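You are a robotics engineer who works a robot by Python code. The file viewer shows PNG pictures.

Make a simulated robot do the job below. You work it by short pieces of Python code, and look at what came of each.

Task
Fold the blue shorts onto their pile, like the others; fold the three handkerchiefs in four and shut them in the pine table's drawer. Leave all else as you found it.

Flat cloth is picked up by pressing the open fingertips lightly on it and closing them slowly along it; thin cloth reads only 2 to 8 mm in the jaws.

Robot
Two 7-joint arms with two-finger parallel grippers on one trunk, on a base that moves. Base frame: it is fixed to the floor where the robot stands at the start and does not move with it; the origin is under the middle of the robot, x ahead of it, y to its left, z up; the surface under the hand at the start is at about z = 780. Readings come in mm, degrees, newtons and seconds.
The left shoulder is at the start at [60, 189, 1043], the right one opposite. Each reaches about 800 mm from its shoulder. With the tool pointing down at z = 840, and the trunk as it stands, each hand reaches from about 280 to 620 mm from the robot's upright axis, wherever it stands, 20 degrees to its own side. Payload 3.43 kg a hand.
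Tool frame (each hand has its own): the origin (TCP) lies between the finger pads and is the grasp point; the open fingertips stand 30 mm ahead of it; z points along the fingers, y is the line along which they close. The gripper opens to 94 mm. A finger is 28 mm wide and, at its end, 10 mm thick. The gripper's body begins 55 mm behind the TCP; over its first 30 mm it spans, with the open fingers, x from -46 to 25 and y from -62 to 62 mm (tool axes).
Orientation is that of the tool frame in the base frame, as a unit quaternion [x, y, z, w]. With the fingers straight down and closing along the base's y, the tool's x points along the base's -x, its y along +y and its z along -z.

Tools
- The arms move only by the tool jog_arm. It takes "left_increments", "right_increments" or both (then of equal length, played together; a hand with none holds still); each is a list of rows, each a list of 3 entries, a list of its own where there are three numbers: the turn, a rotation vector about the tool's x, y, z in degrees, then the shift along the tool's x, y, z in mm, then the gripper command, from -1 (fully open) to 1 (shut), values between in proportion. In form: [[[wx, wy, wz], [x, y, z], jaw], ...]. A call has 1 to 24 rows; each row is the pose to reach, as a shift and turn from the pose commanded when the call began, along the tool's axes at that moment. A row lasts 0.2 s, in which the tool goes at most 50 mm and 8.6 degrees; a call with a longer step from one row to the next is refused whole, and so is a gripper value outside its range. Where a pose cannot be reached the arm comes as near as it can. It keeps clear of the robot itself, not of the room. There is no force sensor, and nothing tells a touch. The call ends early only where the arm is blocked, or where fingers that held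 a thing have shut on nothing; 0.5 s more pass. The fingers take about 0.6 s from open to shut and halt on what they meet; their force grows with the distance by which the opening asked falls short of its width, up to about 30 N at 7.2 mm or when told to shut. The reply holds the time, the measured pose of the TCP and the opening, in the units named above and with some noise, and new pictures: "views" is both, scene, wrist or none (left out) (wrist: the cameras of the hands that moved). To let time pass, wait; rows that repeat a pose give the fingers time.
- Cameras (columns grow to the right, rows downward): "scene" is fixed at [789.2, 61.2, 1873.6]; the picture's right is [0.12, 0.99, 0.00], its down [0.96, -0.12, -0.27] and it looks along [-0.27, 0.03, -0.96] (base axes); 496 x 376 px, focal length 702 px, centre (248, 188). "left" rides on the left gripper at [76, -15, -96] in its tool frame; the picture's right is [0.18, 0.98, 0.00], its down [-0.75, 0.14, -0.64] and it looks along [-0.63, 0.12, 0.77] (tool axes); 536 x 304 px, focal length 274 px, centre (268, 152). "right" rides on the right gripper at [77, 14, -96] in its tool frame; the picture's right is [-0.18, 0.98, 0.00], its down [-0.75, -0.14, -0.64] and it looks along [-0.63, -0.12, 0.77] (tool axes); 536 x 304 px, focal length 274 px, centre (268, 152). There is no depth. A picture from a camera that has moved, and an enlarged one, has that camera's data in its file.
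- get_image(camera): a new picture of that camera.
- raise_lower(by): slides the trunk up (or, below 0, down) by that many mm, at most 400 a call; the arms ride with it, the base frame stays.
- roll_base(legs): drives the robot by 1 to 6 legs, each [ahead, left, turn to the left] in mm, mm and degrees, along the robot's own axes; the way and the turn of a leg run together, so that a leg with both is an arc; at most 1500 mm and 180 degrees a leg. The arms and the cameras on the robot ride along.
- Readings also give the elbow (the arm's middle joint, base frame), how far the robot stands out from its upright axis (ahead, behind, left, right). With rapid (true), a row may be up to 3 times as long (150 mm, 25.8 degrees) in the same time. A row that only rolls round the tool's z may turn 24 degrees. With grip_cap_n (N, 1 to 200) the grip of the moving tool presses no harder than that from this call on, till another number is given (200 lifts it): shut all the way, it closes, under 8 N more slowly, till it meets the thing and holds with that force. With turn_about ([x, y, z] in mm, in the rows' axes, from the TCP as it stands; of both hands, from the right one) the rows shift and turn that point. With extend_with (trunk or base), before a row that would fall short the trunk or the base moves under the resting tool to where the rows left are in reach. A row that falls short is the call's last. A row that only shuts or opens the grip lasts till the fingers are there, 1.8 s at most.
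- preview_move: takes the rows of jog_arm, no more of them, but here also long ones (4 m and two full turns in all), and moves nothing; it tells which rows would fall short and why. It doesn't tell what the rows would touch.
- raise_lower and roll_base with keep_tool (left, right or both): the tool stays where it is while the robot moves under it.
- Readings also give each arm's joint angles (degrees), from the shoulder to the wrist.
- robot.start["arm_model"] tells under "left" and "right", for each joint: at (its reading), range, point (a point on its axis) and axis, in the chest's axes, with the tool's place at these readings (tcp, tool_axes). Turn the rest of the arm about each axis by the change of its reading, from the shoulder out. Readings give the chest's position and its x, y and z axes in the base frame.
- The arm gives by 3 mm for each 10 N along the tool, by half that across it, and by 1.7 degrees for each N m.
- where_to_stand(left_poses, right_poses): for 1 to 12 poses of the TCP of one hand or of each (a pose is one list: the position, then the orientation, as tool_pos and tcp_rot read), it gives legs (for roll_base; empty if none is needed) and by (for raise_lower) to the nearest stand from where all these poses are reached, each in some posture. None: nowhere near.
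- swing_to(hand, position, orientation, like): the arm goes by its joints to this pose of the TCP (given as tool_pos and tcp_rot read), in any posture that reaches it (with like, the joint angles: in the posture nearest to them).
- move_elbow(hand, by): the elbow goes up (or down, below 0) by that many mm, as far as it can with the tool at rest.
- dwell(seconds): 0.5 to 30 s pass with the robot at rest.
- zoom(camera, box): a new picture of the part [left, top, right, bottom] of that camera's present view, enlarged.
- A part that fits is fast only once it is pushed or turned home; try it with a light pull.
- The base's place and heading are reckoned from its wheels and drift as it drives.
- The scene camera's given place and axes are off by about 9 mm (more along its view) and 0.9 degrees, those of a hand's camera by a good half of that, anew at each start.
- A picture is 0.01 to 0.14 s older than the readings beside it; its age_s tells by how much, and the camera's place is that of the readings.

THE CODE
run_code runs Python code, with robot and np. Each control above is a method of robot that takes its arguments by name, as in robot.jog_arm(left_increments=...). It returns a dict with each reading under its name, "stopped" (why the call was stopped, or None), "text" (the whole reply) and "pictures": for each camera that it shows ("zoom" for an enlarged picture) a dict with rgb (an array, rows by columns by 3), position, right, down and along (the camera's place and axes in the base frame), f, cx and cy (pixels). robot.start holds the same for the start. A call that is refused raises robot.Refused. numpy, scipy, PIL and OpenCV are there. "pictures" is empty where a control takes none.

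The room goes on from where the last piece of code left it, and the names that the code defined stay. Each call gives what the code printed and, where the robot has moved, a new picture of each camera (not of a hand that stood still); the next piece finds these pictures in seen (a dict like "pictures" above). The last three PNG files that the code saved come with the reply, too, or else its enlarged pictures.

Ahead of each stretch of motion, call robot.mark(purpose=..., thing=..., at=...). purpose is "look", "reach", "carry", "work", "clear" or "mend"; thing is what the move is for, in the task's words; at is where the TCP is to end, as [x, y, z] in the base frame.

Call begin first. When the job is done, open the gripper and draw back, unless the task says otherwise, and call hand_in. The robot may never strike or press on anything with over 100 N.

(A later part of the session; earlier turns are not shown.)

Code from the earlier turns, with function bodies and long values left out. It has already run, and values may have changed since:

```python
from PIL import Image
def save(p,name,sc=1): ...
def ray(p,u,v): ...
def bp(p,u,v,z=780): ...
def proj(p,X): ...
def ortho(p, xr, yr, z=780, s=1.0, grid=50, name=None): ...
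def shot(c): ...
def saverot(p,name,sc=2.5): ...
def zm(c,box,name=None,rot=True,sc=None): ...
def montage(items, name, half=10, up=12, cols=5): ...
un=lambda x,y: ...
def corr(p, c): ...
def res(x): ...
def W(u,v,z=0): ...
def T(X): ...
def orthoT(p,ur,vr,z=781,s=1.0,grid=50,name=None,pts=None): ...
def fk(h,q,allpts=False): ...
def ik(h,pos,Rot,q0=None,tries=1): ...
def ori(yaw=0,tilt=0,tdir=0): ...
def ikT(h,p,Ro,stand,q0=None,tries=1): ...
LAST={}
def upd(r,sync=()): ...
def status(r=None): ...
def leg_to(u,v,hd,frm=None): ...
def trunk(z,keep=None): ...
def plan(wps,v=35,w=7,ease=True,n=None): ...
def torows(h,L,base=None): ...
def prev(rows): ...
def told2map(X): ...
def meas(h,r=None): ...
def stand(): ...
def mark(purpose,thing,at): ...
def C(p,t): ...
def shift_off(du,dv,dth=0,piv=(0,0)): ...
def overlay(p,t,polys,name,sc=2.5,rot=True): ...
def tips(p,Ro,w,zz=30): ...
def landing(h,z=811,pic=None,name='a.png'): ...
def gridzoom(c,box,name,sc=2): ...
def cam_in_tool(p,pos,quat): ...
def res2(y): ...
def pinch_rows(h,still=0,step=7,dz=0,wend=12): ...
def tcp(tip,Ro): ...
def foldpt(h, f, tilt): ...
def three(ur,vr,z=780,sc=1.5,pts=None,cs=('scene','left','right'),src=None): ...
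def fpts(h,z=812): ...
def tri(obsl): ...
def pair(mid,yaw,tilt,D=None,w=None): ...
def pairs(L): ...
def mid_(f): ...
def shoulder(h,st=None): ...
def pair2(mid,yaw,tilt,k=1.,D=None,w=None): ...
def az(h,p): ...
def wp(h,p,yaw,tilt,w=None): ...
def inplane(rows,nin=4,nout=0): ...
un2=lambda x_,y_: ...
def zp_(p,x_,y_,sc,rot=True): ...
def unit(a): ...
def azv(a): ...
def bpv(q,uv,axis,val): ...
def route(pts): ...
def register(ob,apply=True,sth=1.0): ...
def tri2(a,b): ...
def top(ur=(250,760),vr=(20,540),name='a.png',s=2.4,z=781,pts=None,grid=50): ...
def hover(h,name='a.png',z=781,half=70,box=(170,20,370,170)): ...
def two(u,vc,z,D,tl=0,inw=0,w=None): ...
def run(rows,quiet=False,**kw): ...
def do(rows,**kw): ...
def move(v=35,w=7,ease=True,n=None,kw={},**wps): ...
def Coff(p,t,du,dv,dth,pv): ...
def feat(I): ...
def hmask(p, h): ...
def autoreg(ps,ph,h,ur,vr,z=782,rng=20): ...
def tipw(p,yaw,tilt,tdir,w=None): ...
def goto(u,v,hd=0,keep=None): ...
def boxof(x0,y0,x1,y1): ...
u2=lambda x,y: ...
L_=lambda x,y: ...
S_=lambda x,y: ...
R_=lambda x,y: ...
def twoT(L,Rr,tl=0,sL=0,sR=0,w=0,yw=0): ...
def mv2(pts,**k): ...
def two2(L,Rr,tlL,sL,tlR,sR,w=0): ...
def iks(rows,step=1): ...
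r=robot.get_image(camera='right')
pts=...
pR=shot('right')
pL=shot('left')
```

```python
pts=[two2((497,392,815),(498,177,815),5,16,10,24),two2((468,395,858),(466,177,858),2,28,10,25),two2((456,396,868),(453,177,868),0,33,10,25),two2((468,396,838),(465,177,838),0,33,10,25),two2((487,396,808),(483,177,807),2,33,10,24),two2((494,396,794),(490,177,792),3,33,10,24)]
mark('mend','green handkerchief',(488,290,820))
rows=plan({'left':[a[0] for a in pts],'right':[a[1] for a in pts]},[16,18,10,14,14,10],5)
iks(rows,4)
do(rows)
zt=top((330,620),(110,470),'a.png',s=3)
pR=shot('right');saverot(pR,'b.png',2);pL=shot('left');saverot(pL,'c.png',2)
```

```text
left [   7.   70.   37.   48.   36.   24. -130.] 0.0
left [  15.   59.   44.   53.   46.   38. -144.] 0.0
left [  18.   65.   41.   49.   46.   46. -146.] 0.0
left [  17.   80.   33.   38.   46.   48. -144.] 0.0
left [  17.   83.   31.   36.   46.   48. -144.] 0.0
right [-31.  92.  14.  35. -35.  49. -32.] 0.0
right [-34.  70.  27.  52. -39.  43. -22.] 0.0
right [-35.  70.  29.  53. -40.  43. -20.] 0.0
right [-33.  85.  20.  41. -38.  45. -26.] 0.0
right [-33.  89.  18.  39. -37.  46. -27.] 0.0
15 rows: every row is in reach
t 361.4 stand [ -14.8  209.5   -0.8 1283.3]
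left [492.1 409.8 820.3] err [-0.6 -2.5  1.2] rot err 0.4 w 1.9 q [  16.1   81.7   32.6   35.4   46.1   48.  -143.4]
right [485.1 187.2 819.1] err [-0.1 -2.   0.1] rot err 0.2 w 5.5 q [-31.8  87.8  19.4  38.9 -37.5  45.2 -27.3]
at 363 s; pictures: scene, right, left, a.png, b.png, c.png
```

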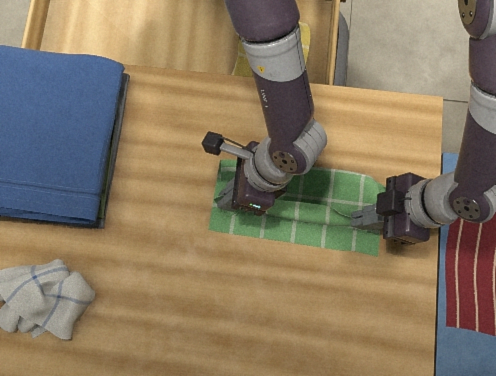

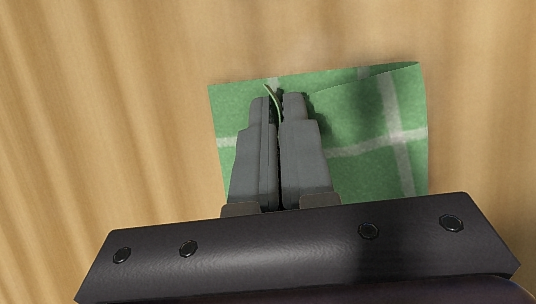

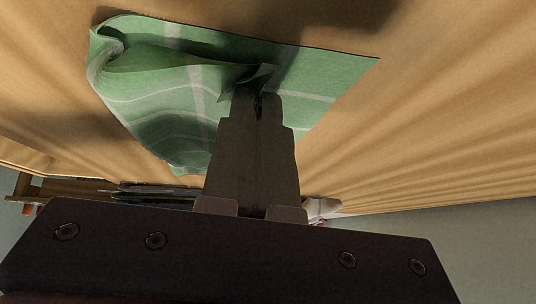

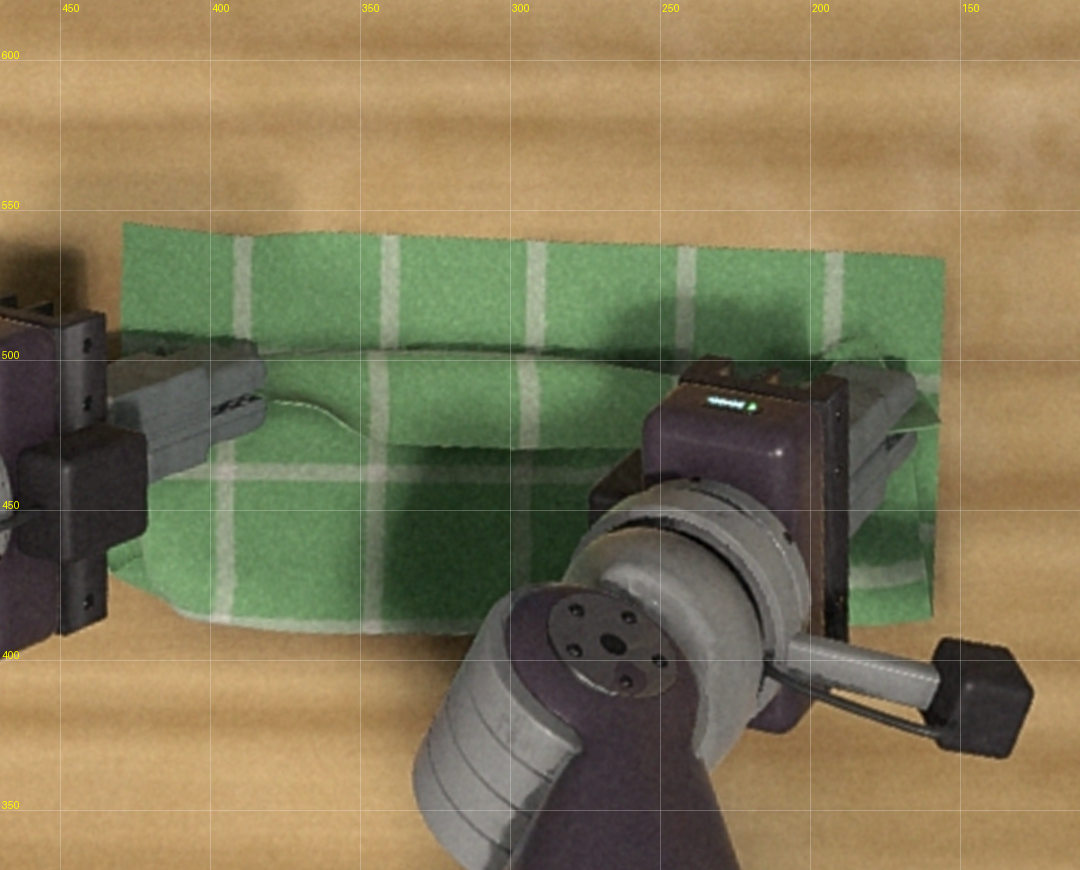

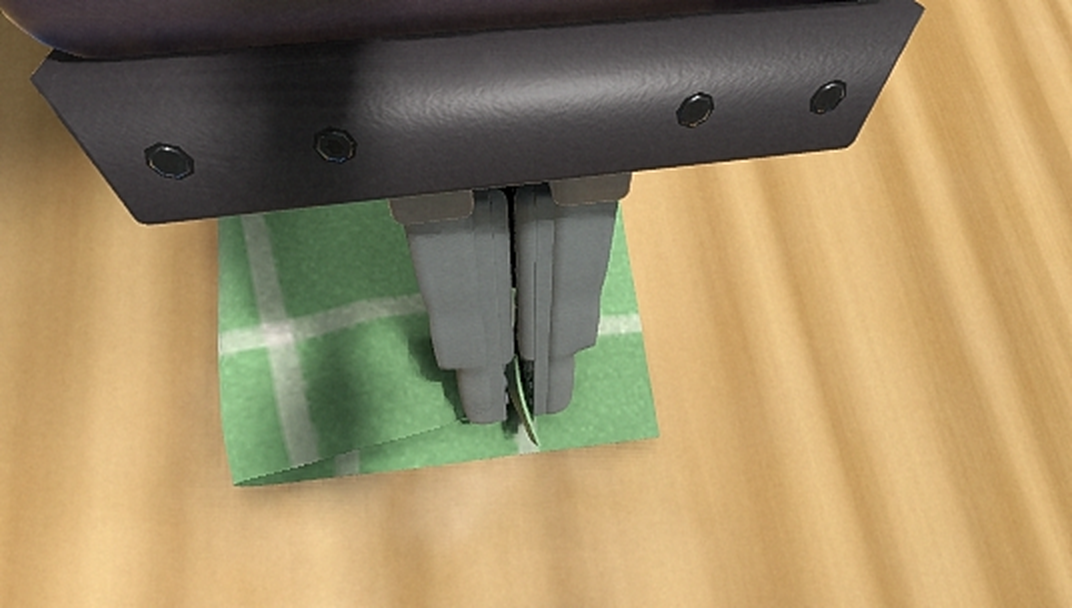

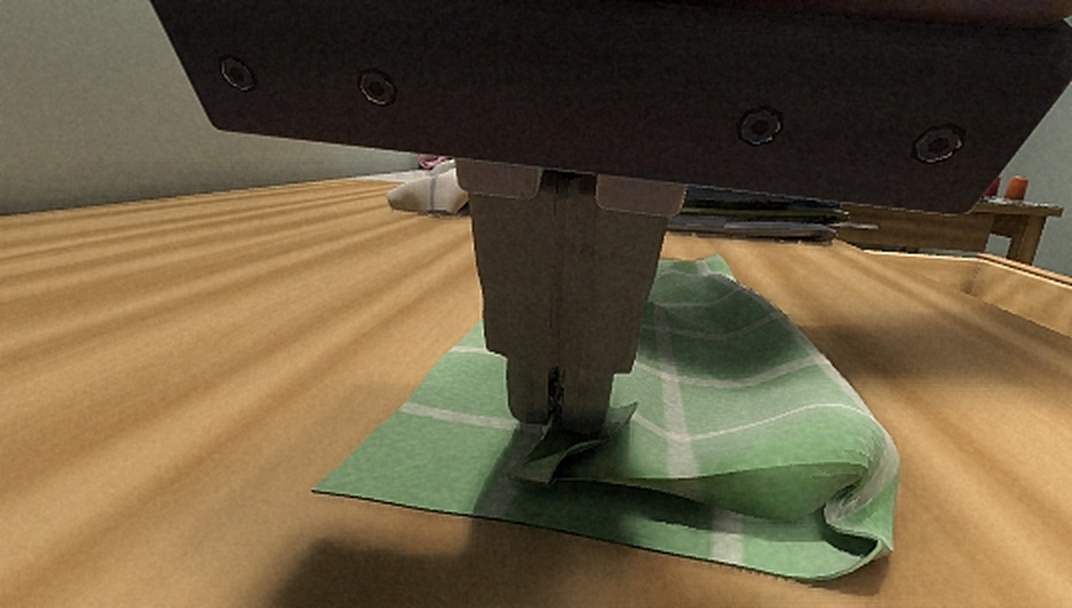

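```python
pts=[two2((507,396,795),(503,177,793),4,31,10,22,30),two2((545,398,799),(541,175,797),10,18,14,12,32),two2((555,398,850),(551,175,850),10,8,12,4,32),two2((530,400,905),(520,175,905),8,0,8,0,32)]
mark('clear','green handkerchief',(525,290,935))
rows=plan({'left':[a[0] for a in pts],'right':[a[1] for a in pts]},[8,12,22,28],5)
iks(rows,4)
do(rows)
zt=top((330,620),(110,470),'a.png',s=3)
pR=shot('right');saverot(pR,'b.png',2);pL=shot('left');saverot(pL,'c.png',2)
```

```text
left [  17.   83.   32.   35.   46.   48. -143.] 0.0
left [  10.   78.   33.   37.   40.   33. -136.] 0.0
left [   3.   60.   33.   57.   11.   22. -103.] 0.0
left [  1.  52.  35.  64.   0.  21. -91.] 0.0
right [-32.  89.  18.  38. -36.  45. -28.] 0.0
right [-26.  86.  19.  39. -33.  33. -36.] 0.0
right [-20.  67.  22.  57. -12.  26. -60.] 0.0
right [-20.  59.  24.  65.  -6.  25. -65.] 0.0
11 rows: every row is in reach
t 367.3 stand [ -14.8  209.5   -0.8 1283.2]
left [524.8 396.3 934.8] err [-1.1 -3.7  0.1] rot err 0.2 w 31.1 q [  0.2  52.1  33.5  65.2   0.1  21.3 -89.6]
right [515.2 172.6 935. ] err [-0.7 -2.4  0.3] rot err 0.3 w 30.7 q [-19.4  58.6  23.9  66.1  -6.8  23.6 -65.1]
at 367 s; pictures: scene, right, left, a.png, b.png, c.png
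```

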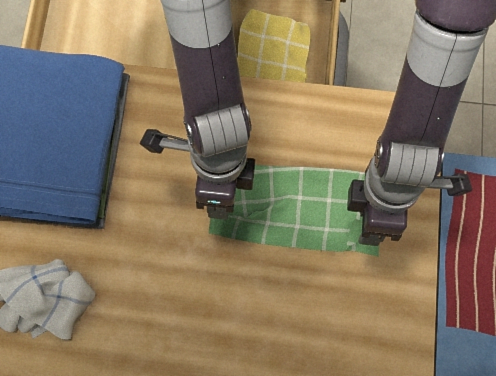

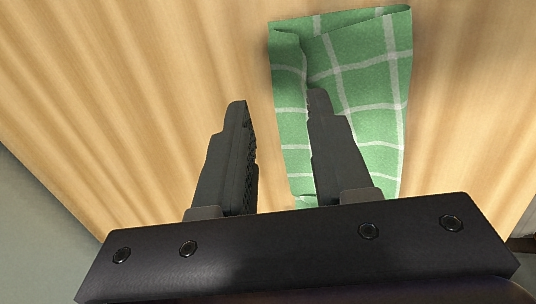

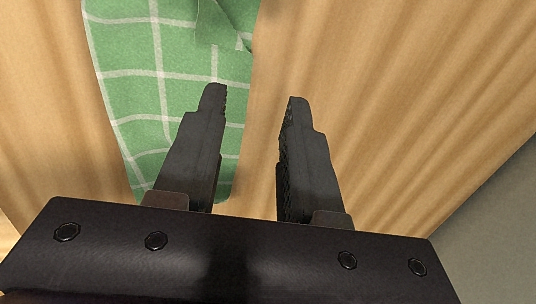

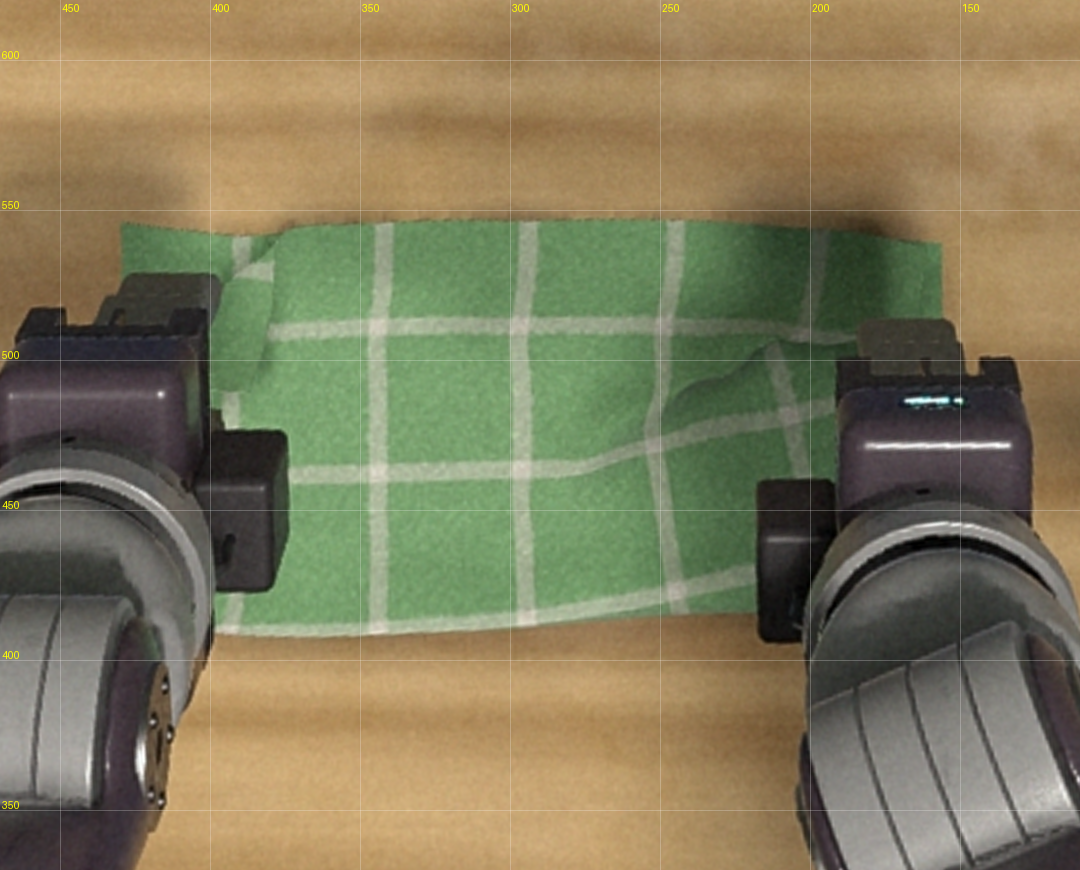

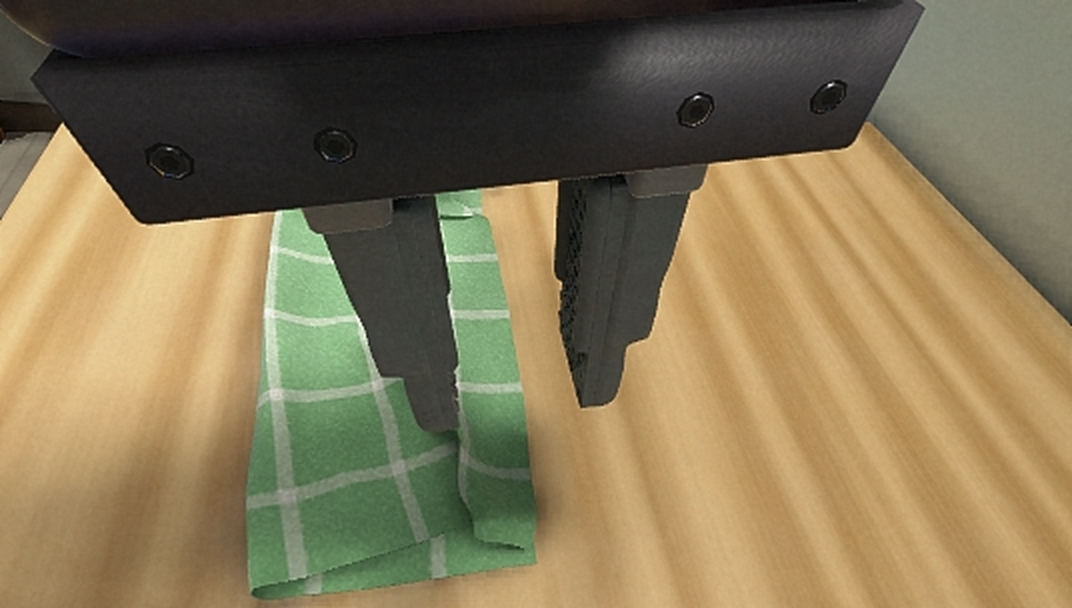

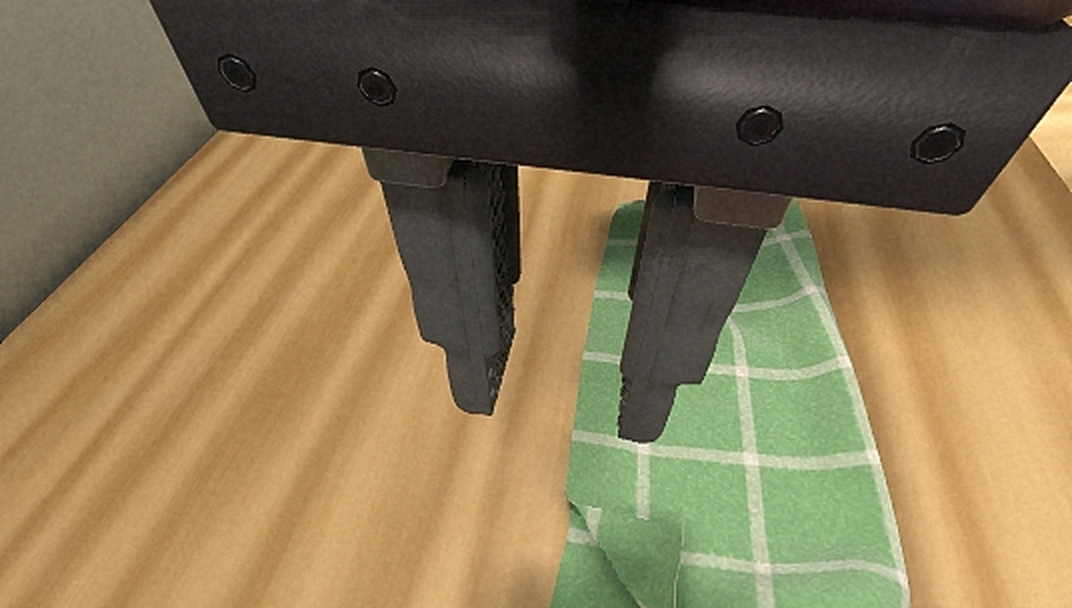

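```python
mark('reach','green handkerchief, middle',(477,294,809))
r=robot.raise_lower(by=1130-stand()[3],keep_tool='both');upd(r,('left','right'));status(r)
oM=ori(0)
move(v=35,w=8,left=[((450,450,975),ori(-55),50),((340,480,990),ori(-15),60)],right=[((495,225,915),ori(45),55),((477,294,850),oM,70)])
zz=robot.zoom(camera='right',box=[110,0,430,180])['pictures']['zoom']
orthoT(C(zz,'right'),(390,570),(200,390),z=784,s=5,name='a.png',grid=10,pts=fpts('right',811))
zt=top((330,620),(110,470),'b.png',s=3)
```

```text
t 370.4 stand [ -14.8  209.5   -0.8 1253.8]
left [524.7 397.  936. ] err [0. 0. 0.] rot err 0.0 w 31.1 q [  0.3  46.8  34.2  67.6   0.1  23.5 -89.7]
right [515.7 172.6 936.2] err [0. 0. 0.] rot err 0.0 w 30.7 q [-19.4  52.2  27.7  66.   -6.1  26.3 -65.8]
13 rows: every row is in reach
t 374.3 stand [ -14.8  209.5   -0.8 1253.8]
left [340.6 479.6 990.1] err [ 0.6 -0.4  0.1] rot err 0.1 w 59.9 q [ 15.6  15.9  46.7 102.7   0.1  14.6 -29.9]
right [477.2 295.1 849.7] err [ 0.2  1.1 -0.3] rot err 0.1 w 68.8 q [-32.7  77.5  17.6  44.6  -0.1  40.1  31.9]
at 374 s; pictures: scene, right, left, a.png, b.png
```

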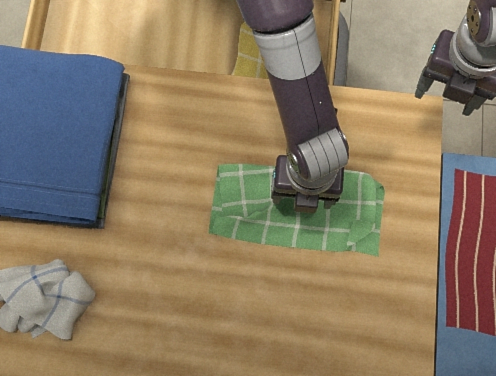

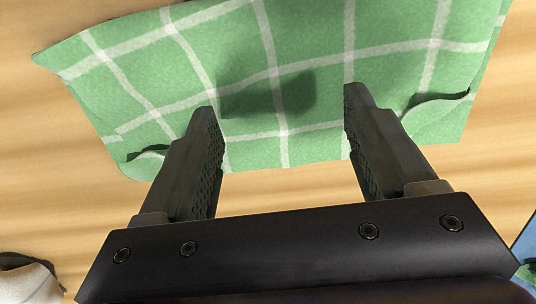

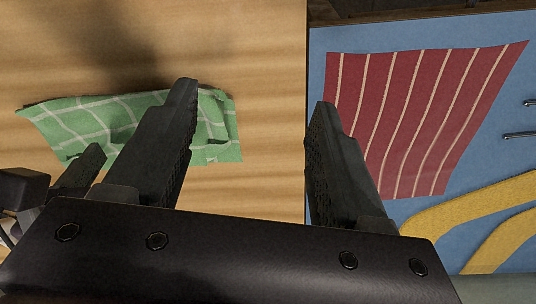

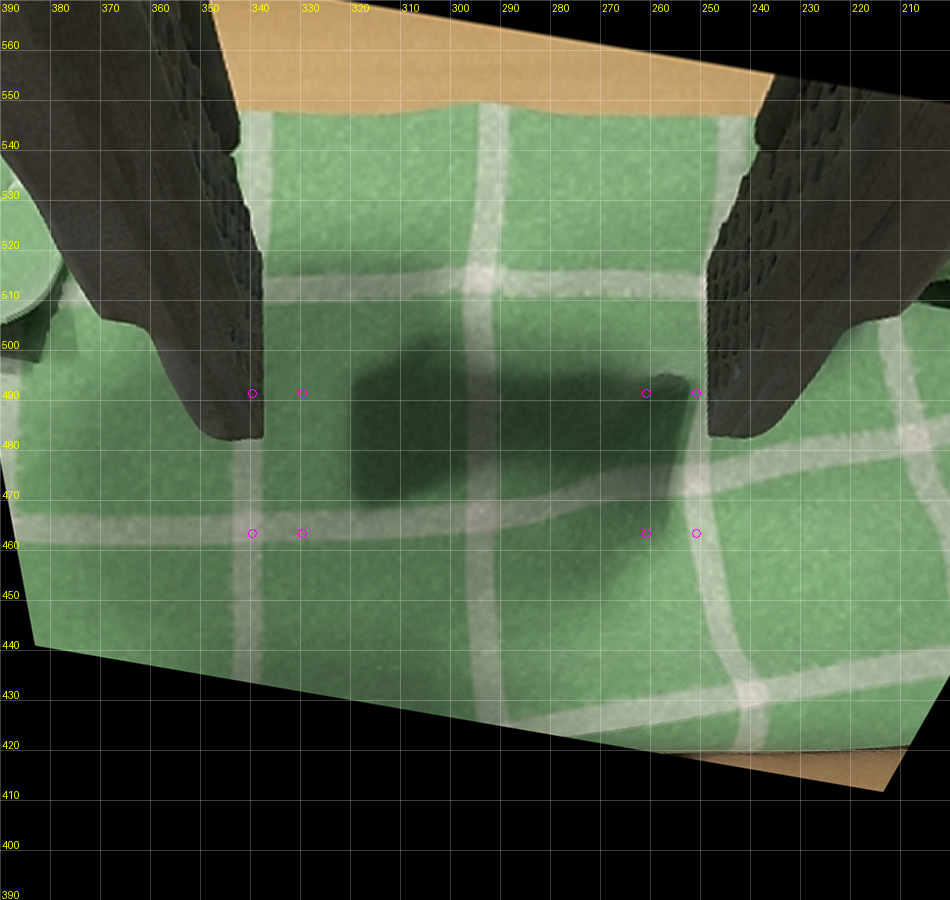

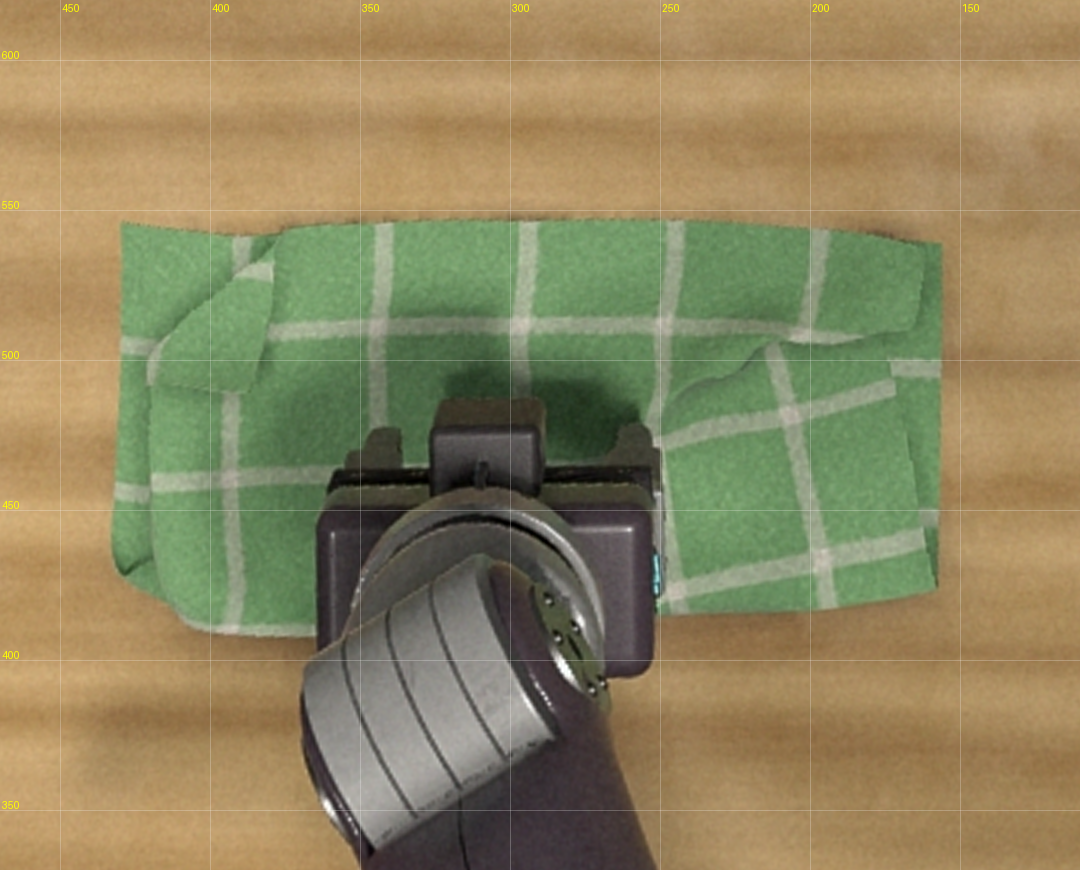

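```python
move(v=15,right=[((478,292,808.6),oM,70)])
run({'right':pinch_rows('right',still=0,step=10)})
zz=zm('right',(110,0,430,180),'a.png',sc=2)
zt=top((330,620),(110,470),'b.png',s=3)
```

```text
5 rows: every row is in reach
t 375.7 stand [ -14.8  209.5   -0.8 1254. ]
left [340.1 479.3 990.2] err [ 0.1 -0.7  0.2] rot err 0.1 w 59.9 q [ 15.6  16.   46.8 102.6   0.1  14.6 -30. ]
right [478.  293.2 810.3] err [0.  1.2 1.7] rot err 0.2 w 68.8 q [-32.5  87.4  13.9  37.3  -0.1  41.2  31.7]
t 378.7 stand [ -14.8  209.6   -0.8 1253.9]
left [340.4 479.5 990.2] err [ 0.4 -0.5  0.2] rot err 0.2 w 59.9 q [ 15.6  15.9  46.7 102.6   0.1  14.6 -30. ]
right [478.3 293.4 810.6] err [0.3 1.4 2. ] rot err 0.3 w 11.1 q [-32.5  87.2  14.   37.5  -0.3  41.   31.8]
at 379 s; pictures: scene, right, a.png, b.png
```

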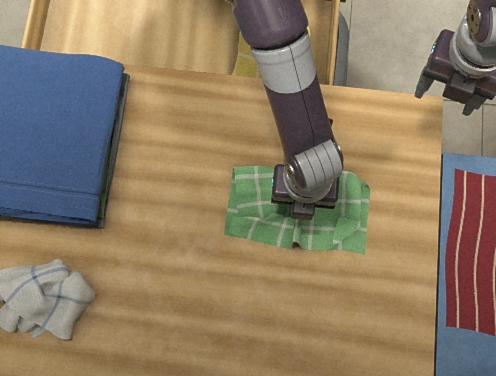

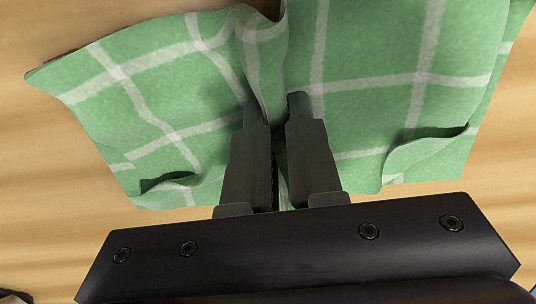

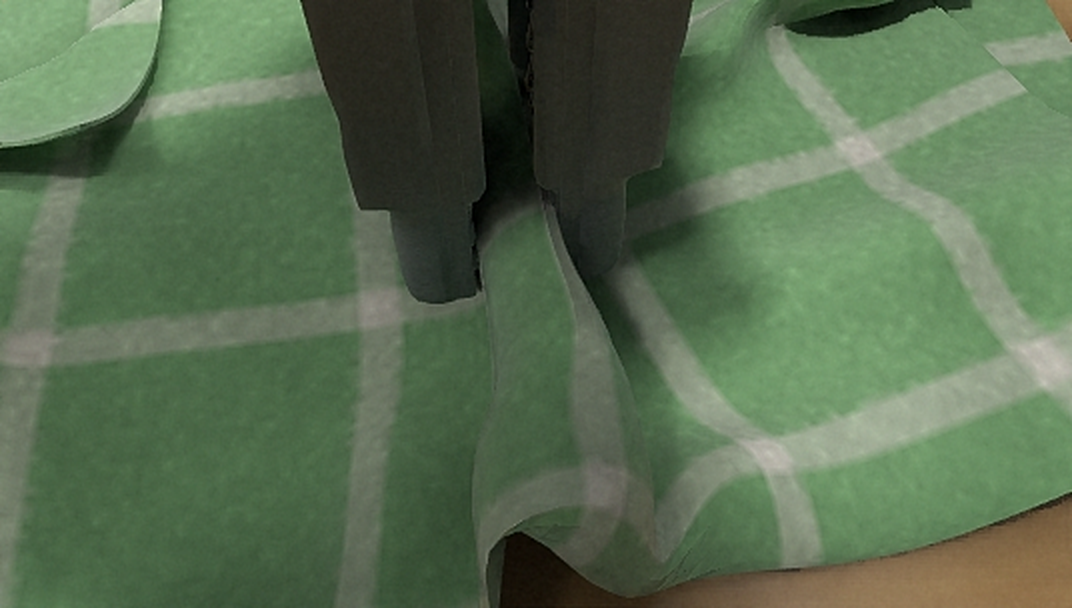

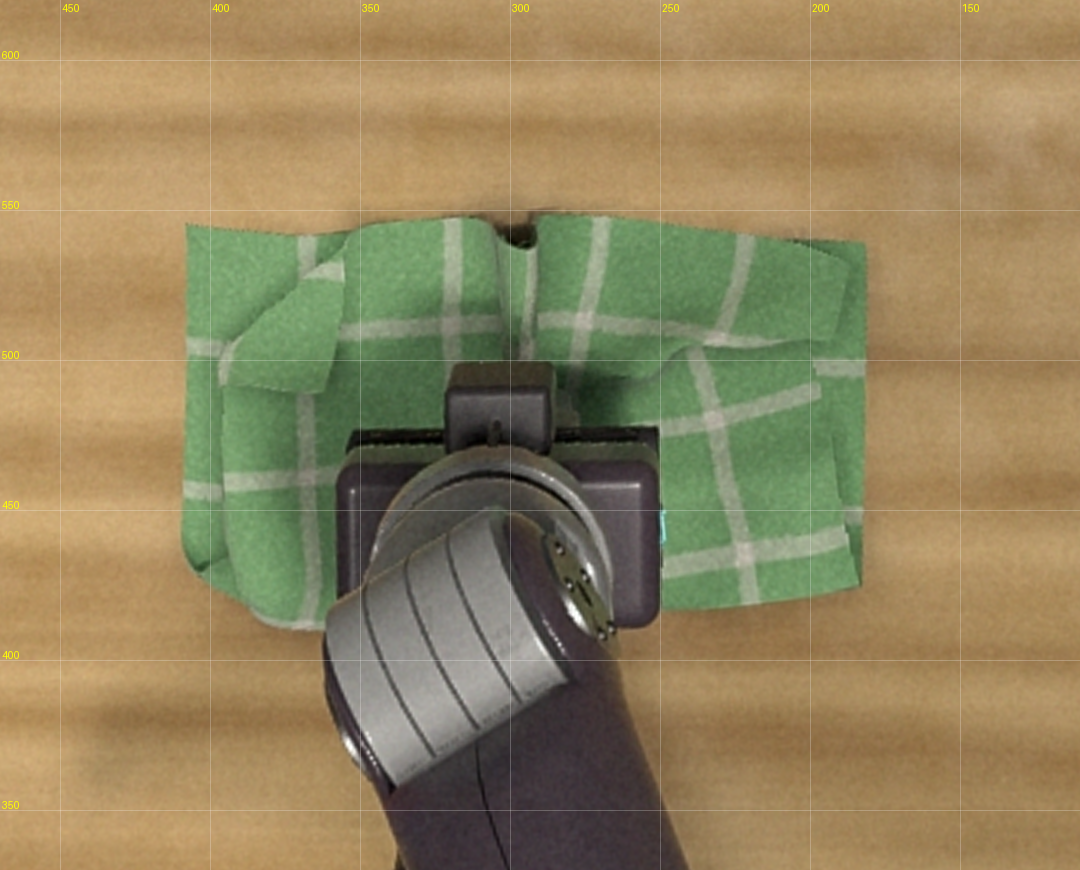

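```python
mark('work','green handkerchief',(465,292,985))
move(v=[14,25],right=[((478,292,850),oM,0),((465,292,985),oM,0)])
pR=shot('right');saverot(pR,'a.png',2);pL=shot('left');saverot(pL,'b.png',2)
zs=zm('scene',(235,90,385,230),'c.png',rot=True,sc=2.2)
```

```text
10 rows: every row is in reach
t 381.5 stand [ -14.8  209.5   -0.8 1254. ]
left [340.5 479.4 990.1] err [ 0.5 -0.6  0.1] rot err 0.1 w 59.9 q [ 15.6  15.9  46.7 102.6   0.1  14.6 -30. ]
right [465.2 292.3 984.6] err [ 0.2  0.3 -0.4] rot err 0.3 w 10.7 q [-33.3  52.2  21.8  62.   -0.3  43.9  32.5]
at 382 s; pictures: scene, right, a.png, b.png, c.png
```

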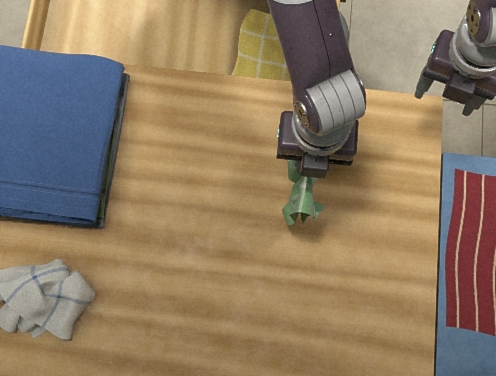

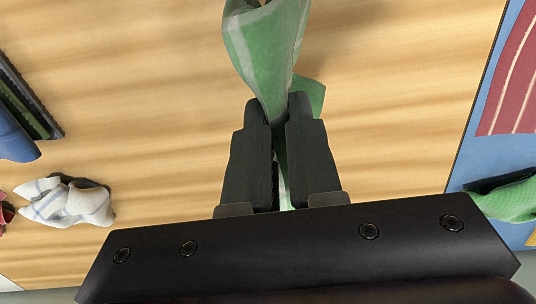

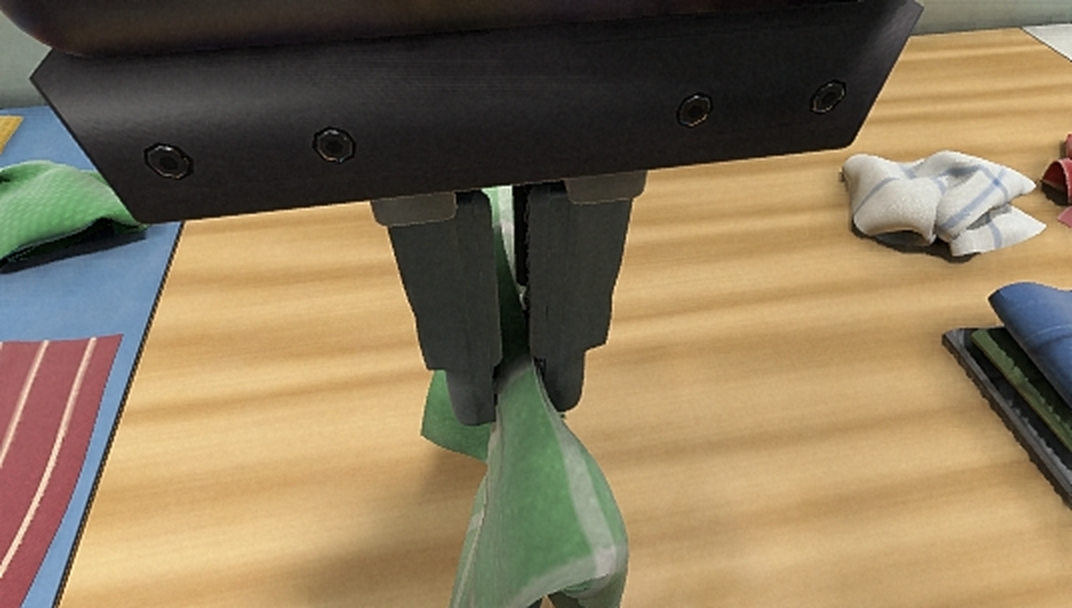

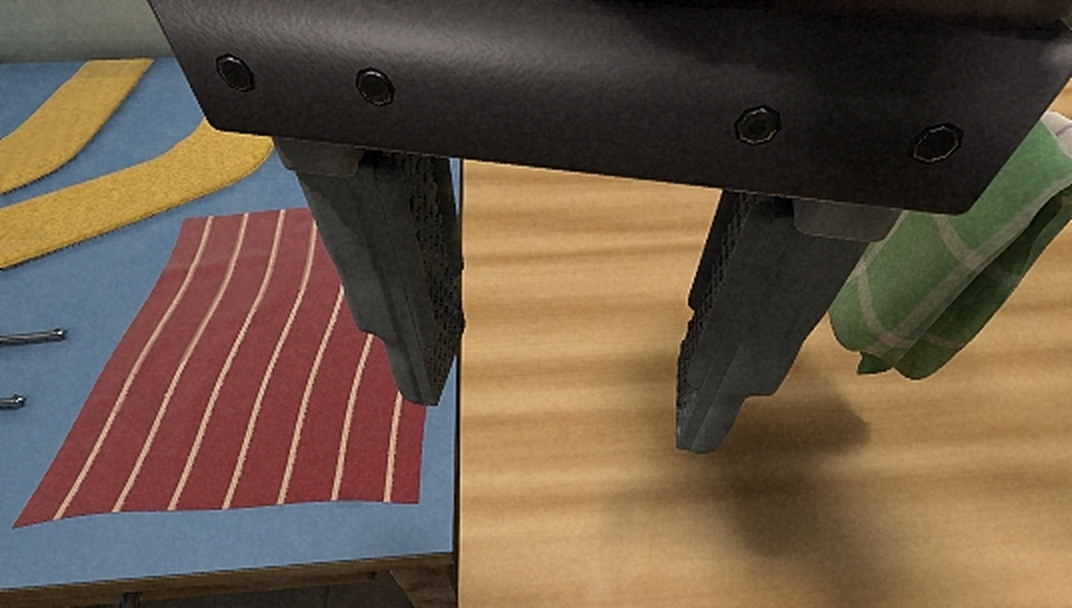

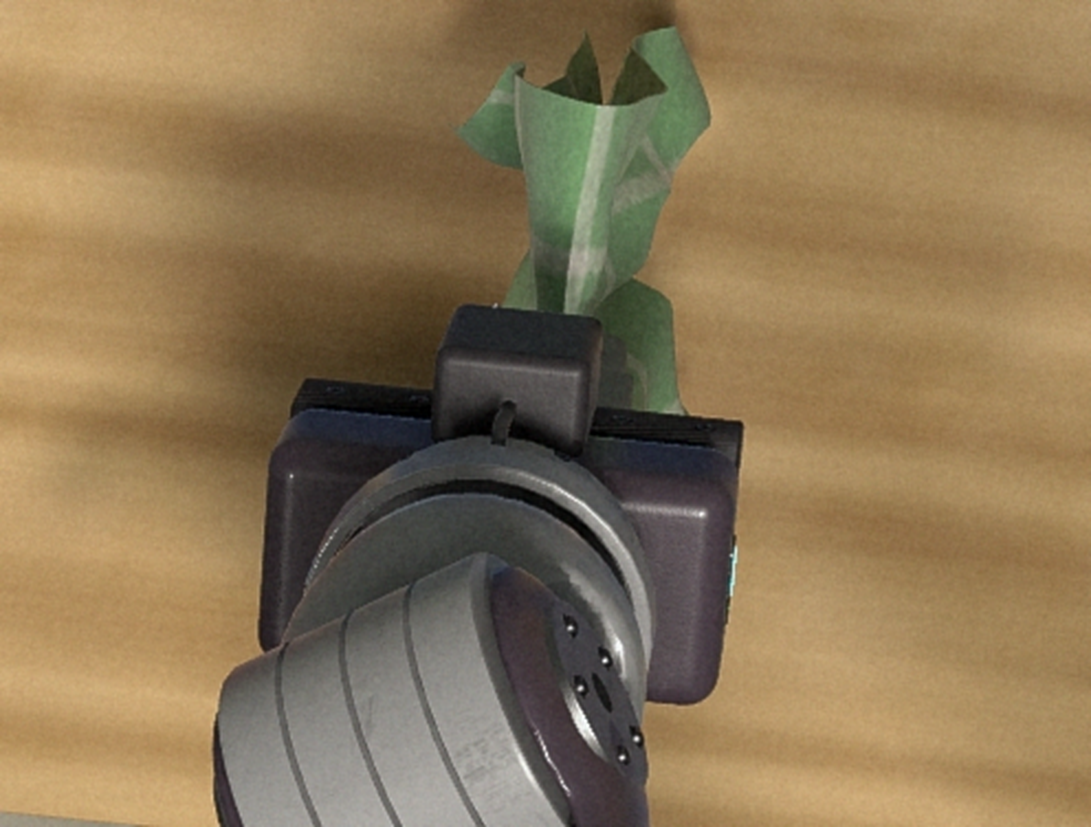

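```python
LAY=[((168,110,875),22),((158,107,805),38),((158,70,758),42),((158,34,724),44),((158,12,708),45),((158,33,699),45)]
for st in [(-290,60,0,1130),(-290,60,0,1160),(-275,116,0,1130)]:
    q=LAST['right_joint angles'];print(st)
    for p,t in LAY:
        a=tipw(p,0,t,90);q,e=ikT('right',a[0],a[1],st,q0=q);print('  ',np.round(q),round(e,1))
```

```text
(-290, 60, 0, 1130)
   [-21.  28.  43.  72.  38.  35. -10.] 0.0
   [-13.  33.  62.  57.  68.  40. -46.] 0.0
   [ -6.  43.  63.  50.  71.  45. -56.] 0.0
   [ -0.  52.  62.  45.  69.  48. -61.] 0.0
   [  4.  57.  60.  42.  67.  50. -62.] 0.0
   [  1.  59.  60.  41.  70.  49. -62.] 0.0
(-290, 60, 0, 1160)
   [-21.  31.  48.  67.  40.  33. -13.] 0.0
   [-13.  38.  64.  51.  69.  40. -47.] 0.0
   [ -6.  49.  64.  43.  71.  45. -56.] 0.0
   [ -0.  59.  61.  38.  69.  48. -60.] 0.0
   [  4.  64.  59.  35.  67.  50. -61.] 0.0
   [  1.  67.  58.  34.  69.  49. -61.] 0.0
(-275, 116, 0, 1130)
   [-14.  21.  50.  77.  40.  34. -20.] 0.0
   [ -5.  29.  65.  62.  66.  42. -53.] 0.0
   [  2.  40.  66.  54.  67.  46. -61.] 0.0
   [  9.  51.  63.  48.  64.  50. -65.] 0.0
   [ 12.  56.  60.  45.  61.  52. -66.] 0.0
   [  9.  58.  60.  43.  64.  51. -66.] 0.0
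at 382 s; pictures: none, as the robot has not moved
```

```python
mark('carry','green handkerchief',(158,15,720))
goto(-300,60,0)
trunk(1160)
pR=shot('right');saverot(pR,'a.png',2);pL=shot('left');saverot(pL,'b.png',2)
pS=shot('scene')
I1=orthoT(C(pR,'right'),(0,450),(-250,400),z=779,s=1);I2=orthoT(C(pS,'scene'),(0,450),(-250,400),z=779,s=1);I3=orthoT(C(pL,'left'),(0,450),(-100,550),z=779,s=1)
I=Image.new('RGB',(1300,900));I.paste(I1,(0,0));I.paste(I2,(650,0));I.paste(I3,(0,450));I.save('c.png')
```

```text
t 385.0 stand [-303.1   65.6    0.  1254. ]
left [ 48.4 332.3 991. ] err [0. 0. 0.] rot err 0.0 w 59.9 q [ 15.6  15.9  46.8 102.7   0.1  14.6 -30. ]
right [175.9 147.3 984.8] err [0. 0. 0.] rot err 0.0 w 10.7 q [-33.2  52.2  21.9  62.1  -0.3  43.7  32.5]
t 386.9 stand [-303.    65.7    0.  1160.3]
left [ 49.  332.1 896.7] err [0. 0. 0.] rot err 0.0 w 59.9 q [ 15.5  15.9  46.8 102.6   0.1  14.6 -29.9]
right [176.3 147.8 890.8] err [0. 0. 0.] rot err 0.0 w 10.7 q [-33.3  51.9  22.5  61.6  -0.3  43.9  32.6]
at 388 s; pictures: scene, right, left, a.png, b.png, c.png
```

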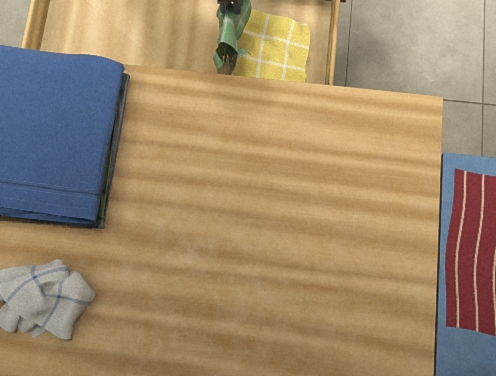

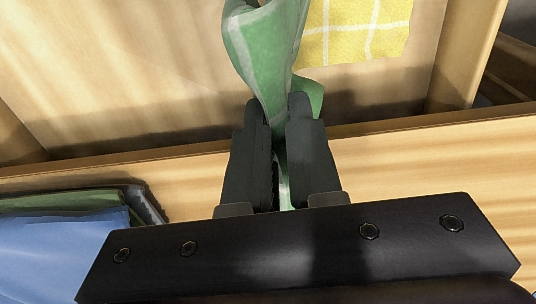

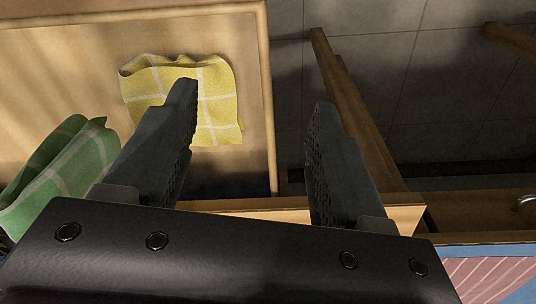

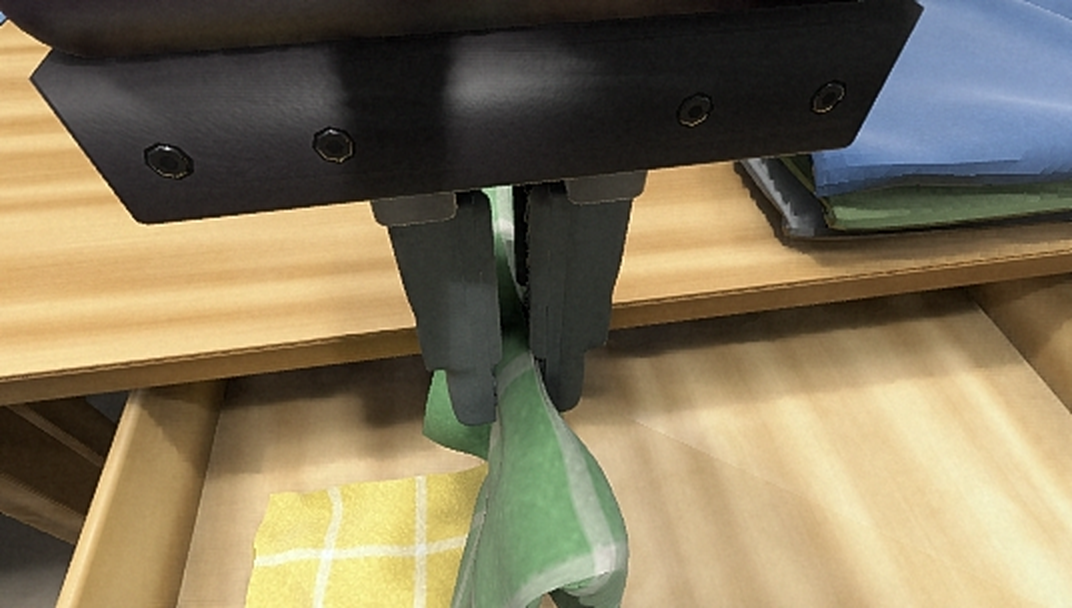

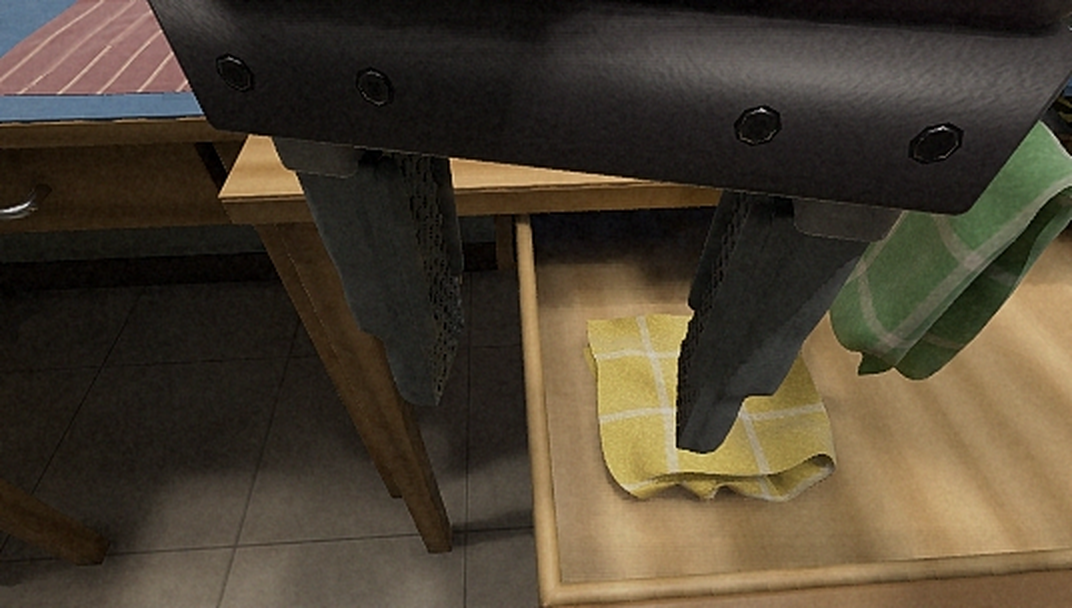

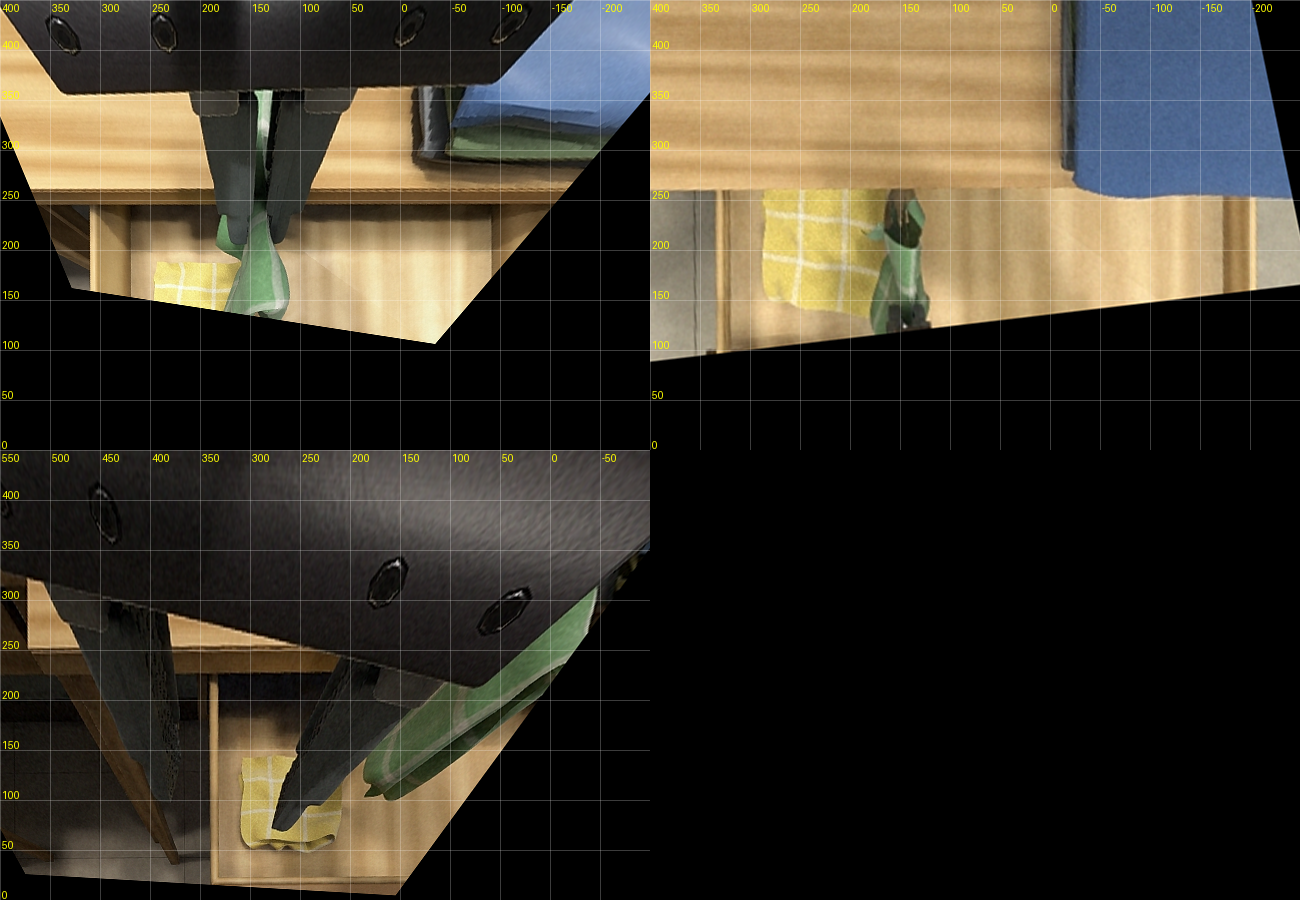

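```python
LAY=[((165,118,845),20),((158,107,805),38),((158,70,758),42),((158,34,724),44),((158,12,708),45),((158,31,700),45)]
move(v=[22,20,20,18,14,10],w=6,right=[tipw(p,0,t,90,0) for p,t in LAY])
pR=shot('right');saverot(pR,'a.png',2);pL=shot('left');saverot(pL,'b.png',2)
zs=zm('scene',(120,0,330,100),'c.png',rot=True,sc=2.4)
```

```text
18 rows: every row is in reach
t 391.6 stand [-303.    65.7    0.  1160.4]
left [ 49.3 331.6 896.3] err [ 0.3 -0.5 -0.4] rot err 0.1 w 59.9 q [ 15.6  15.9  46.8 102.6   0.2  14.6 -30. ]
right [158.5   9.7 720.2] err [ 0.5 -0.1 -1. ] rot err 0.1 w 8.1 q [  1.2  70.3  49.   39.8  69.4  49.  -61.7]
at 392 s; pictures: scene, right, a.png, b.png, c.png
```

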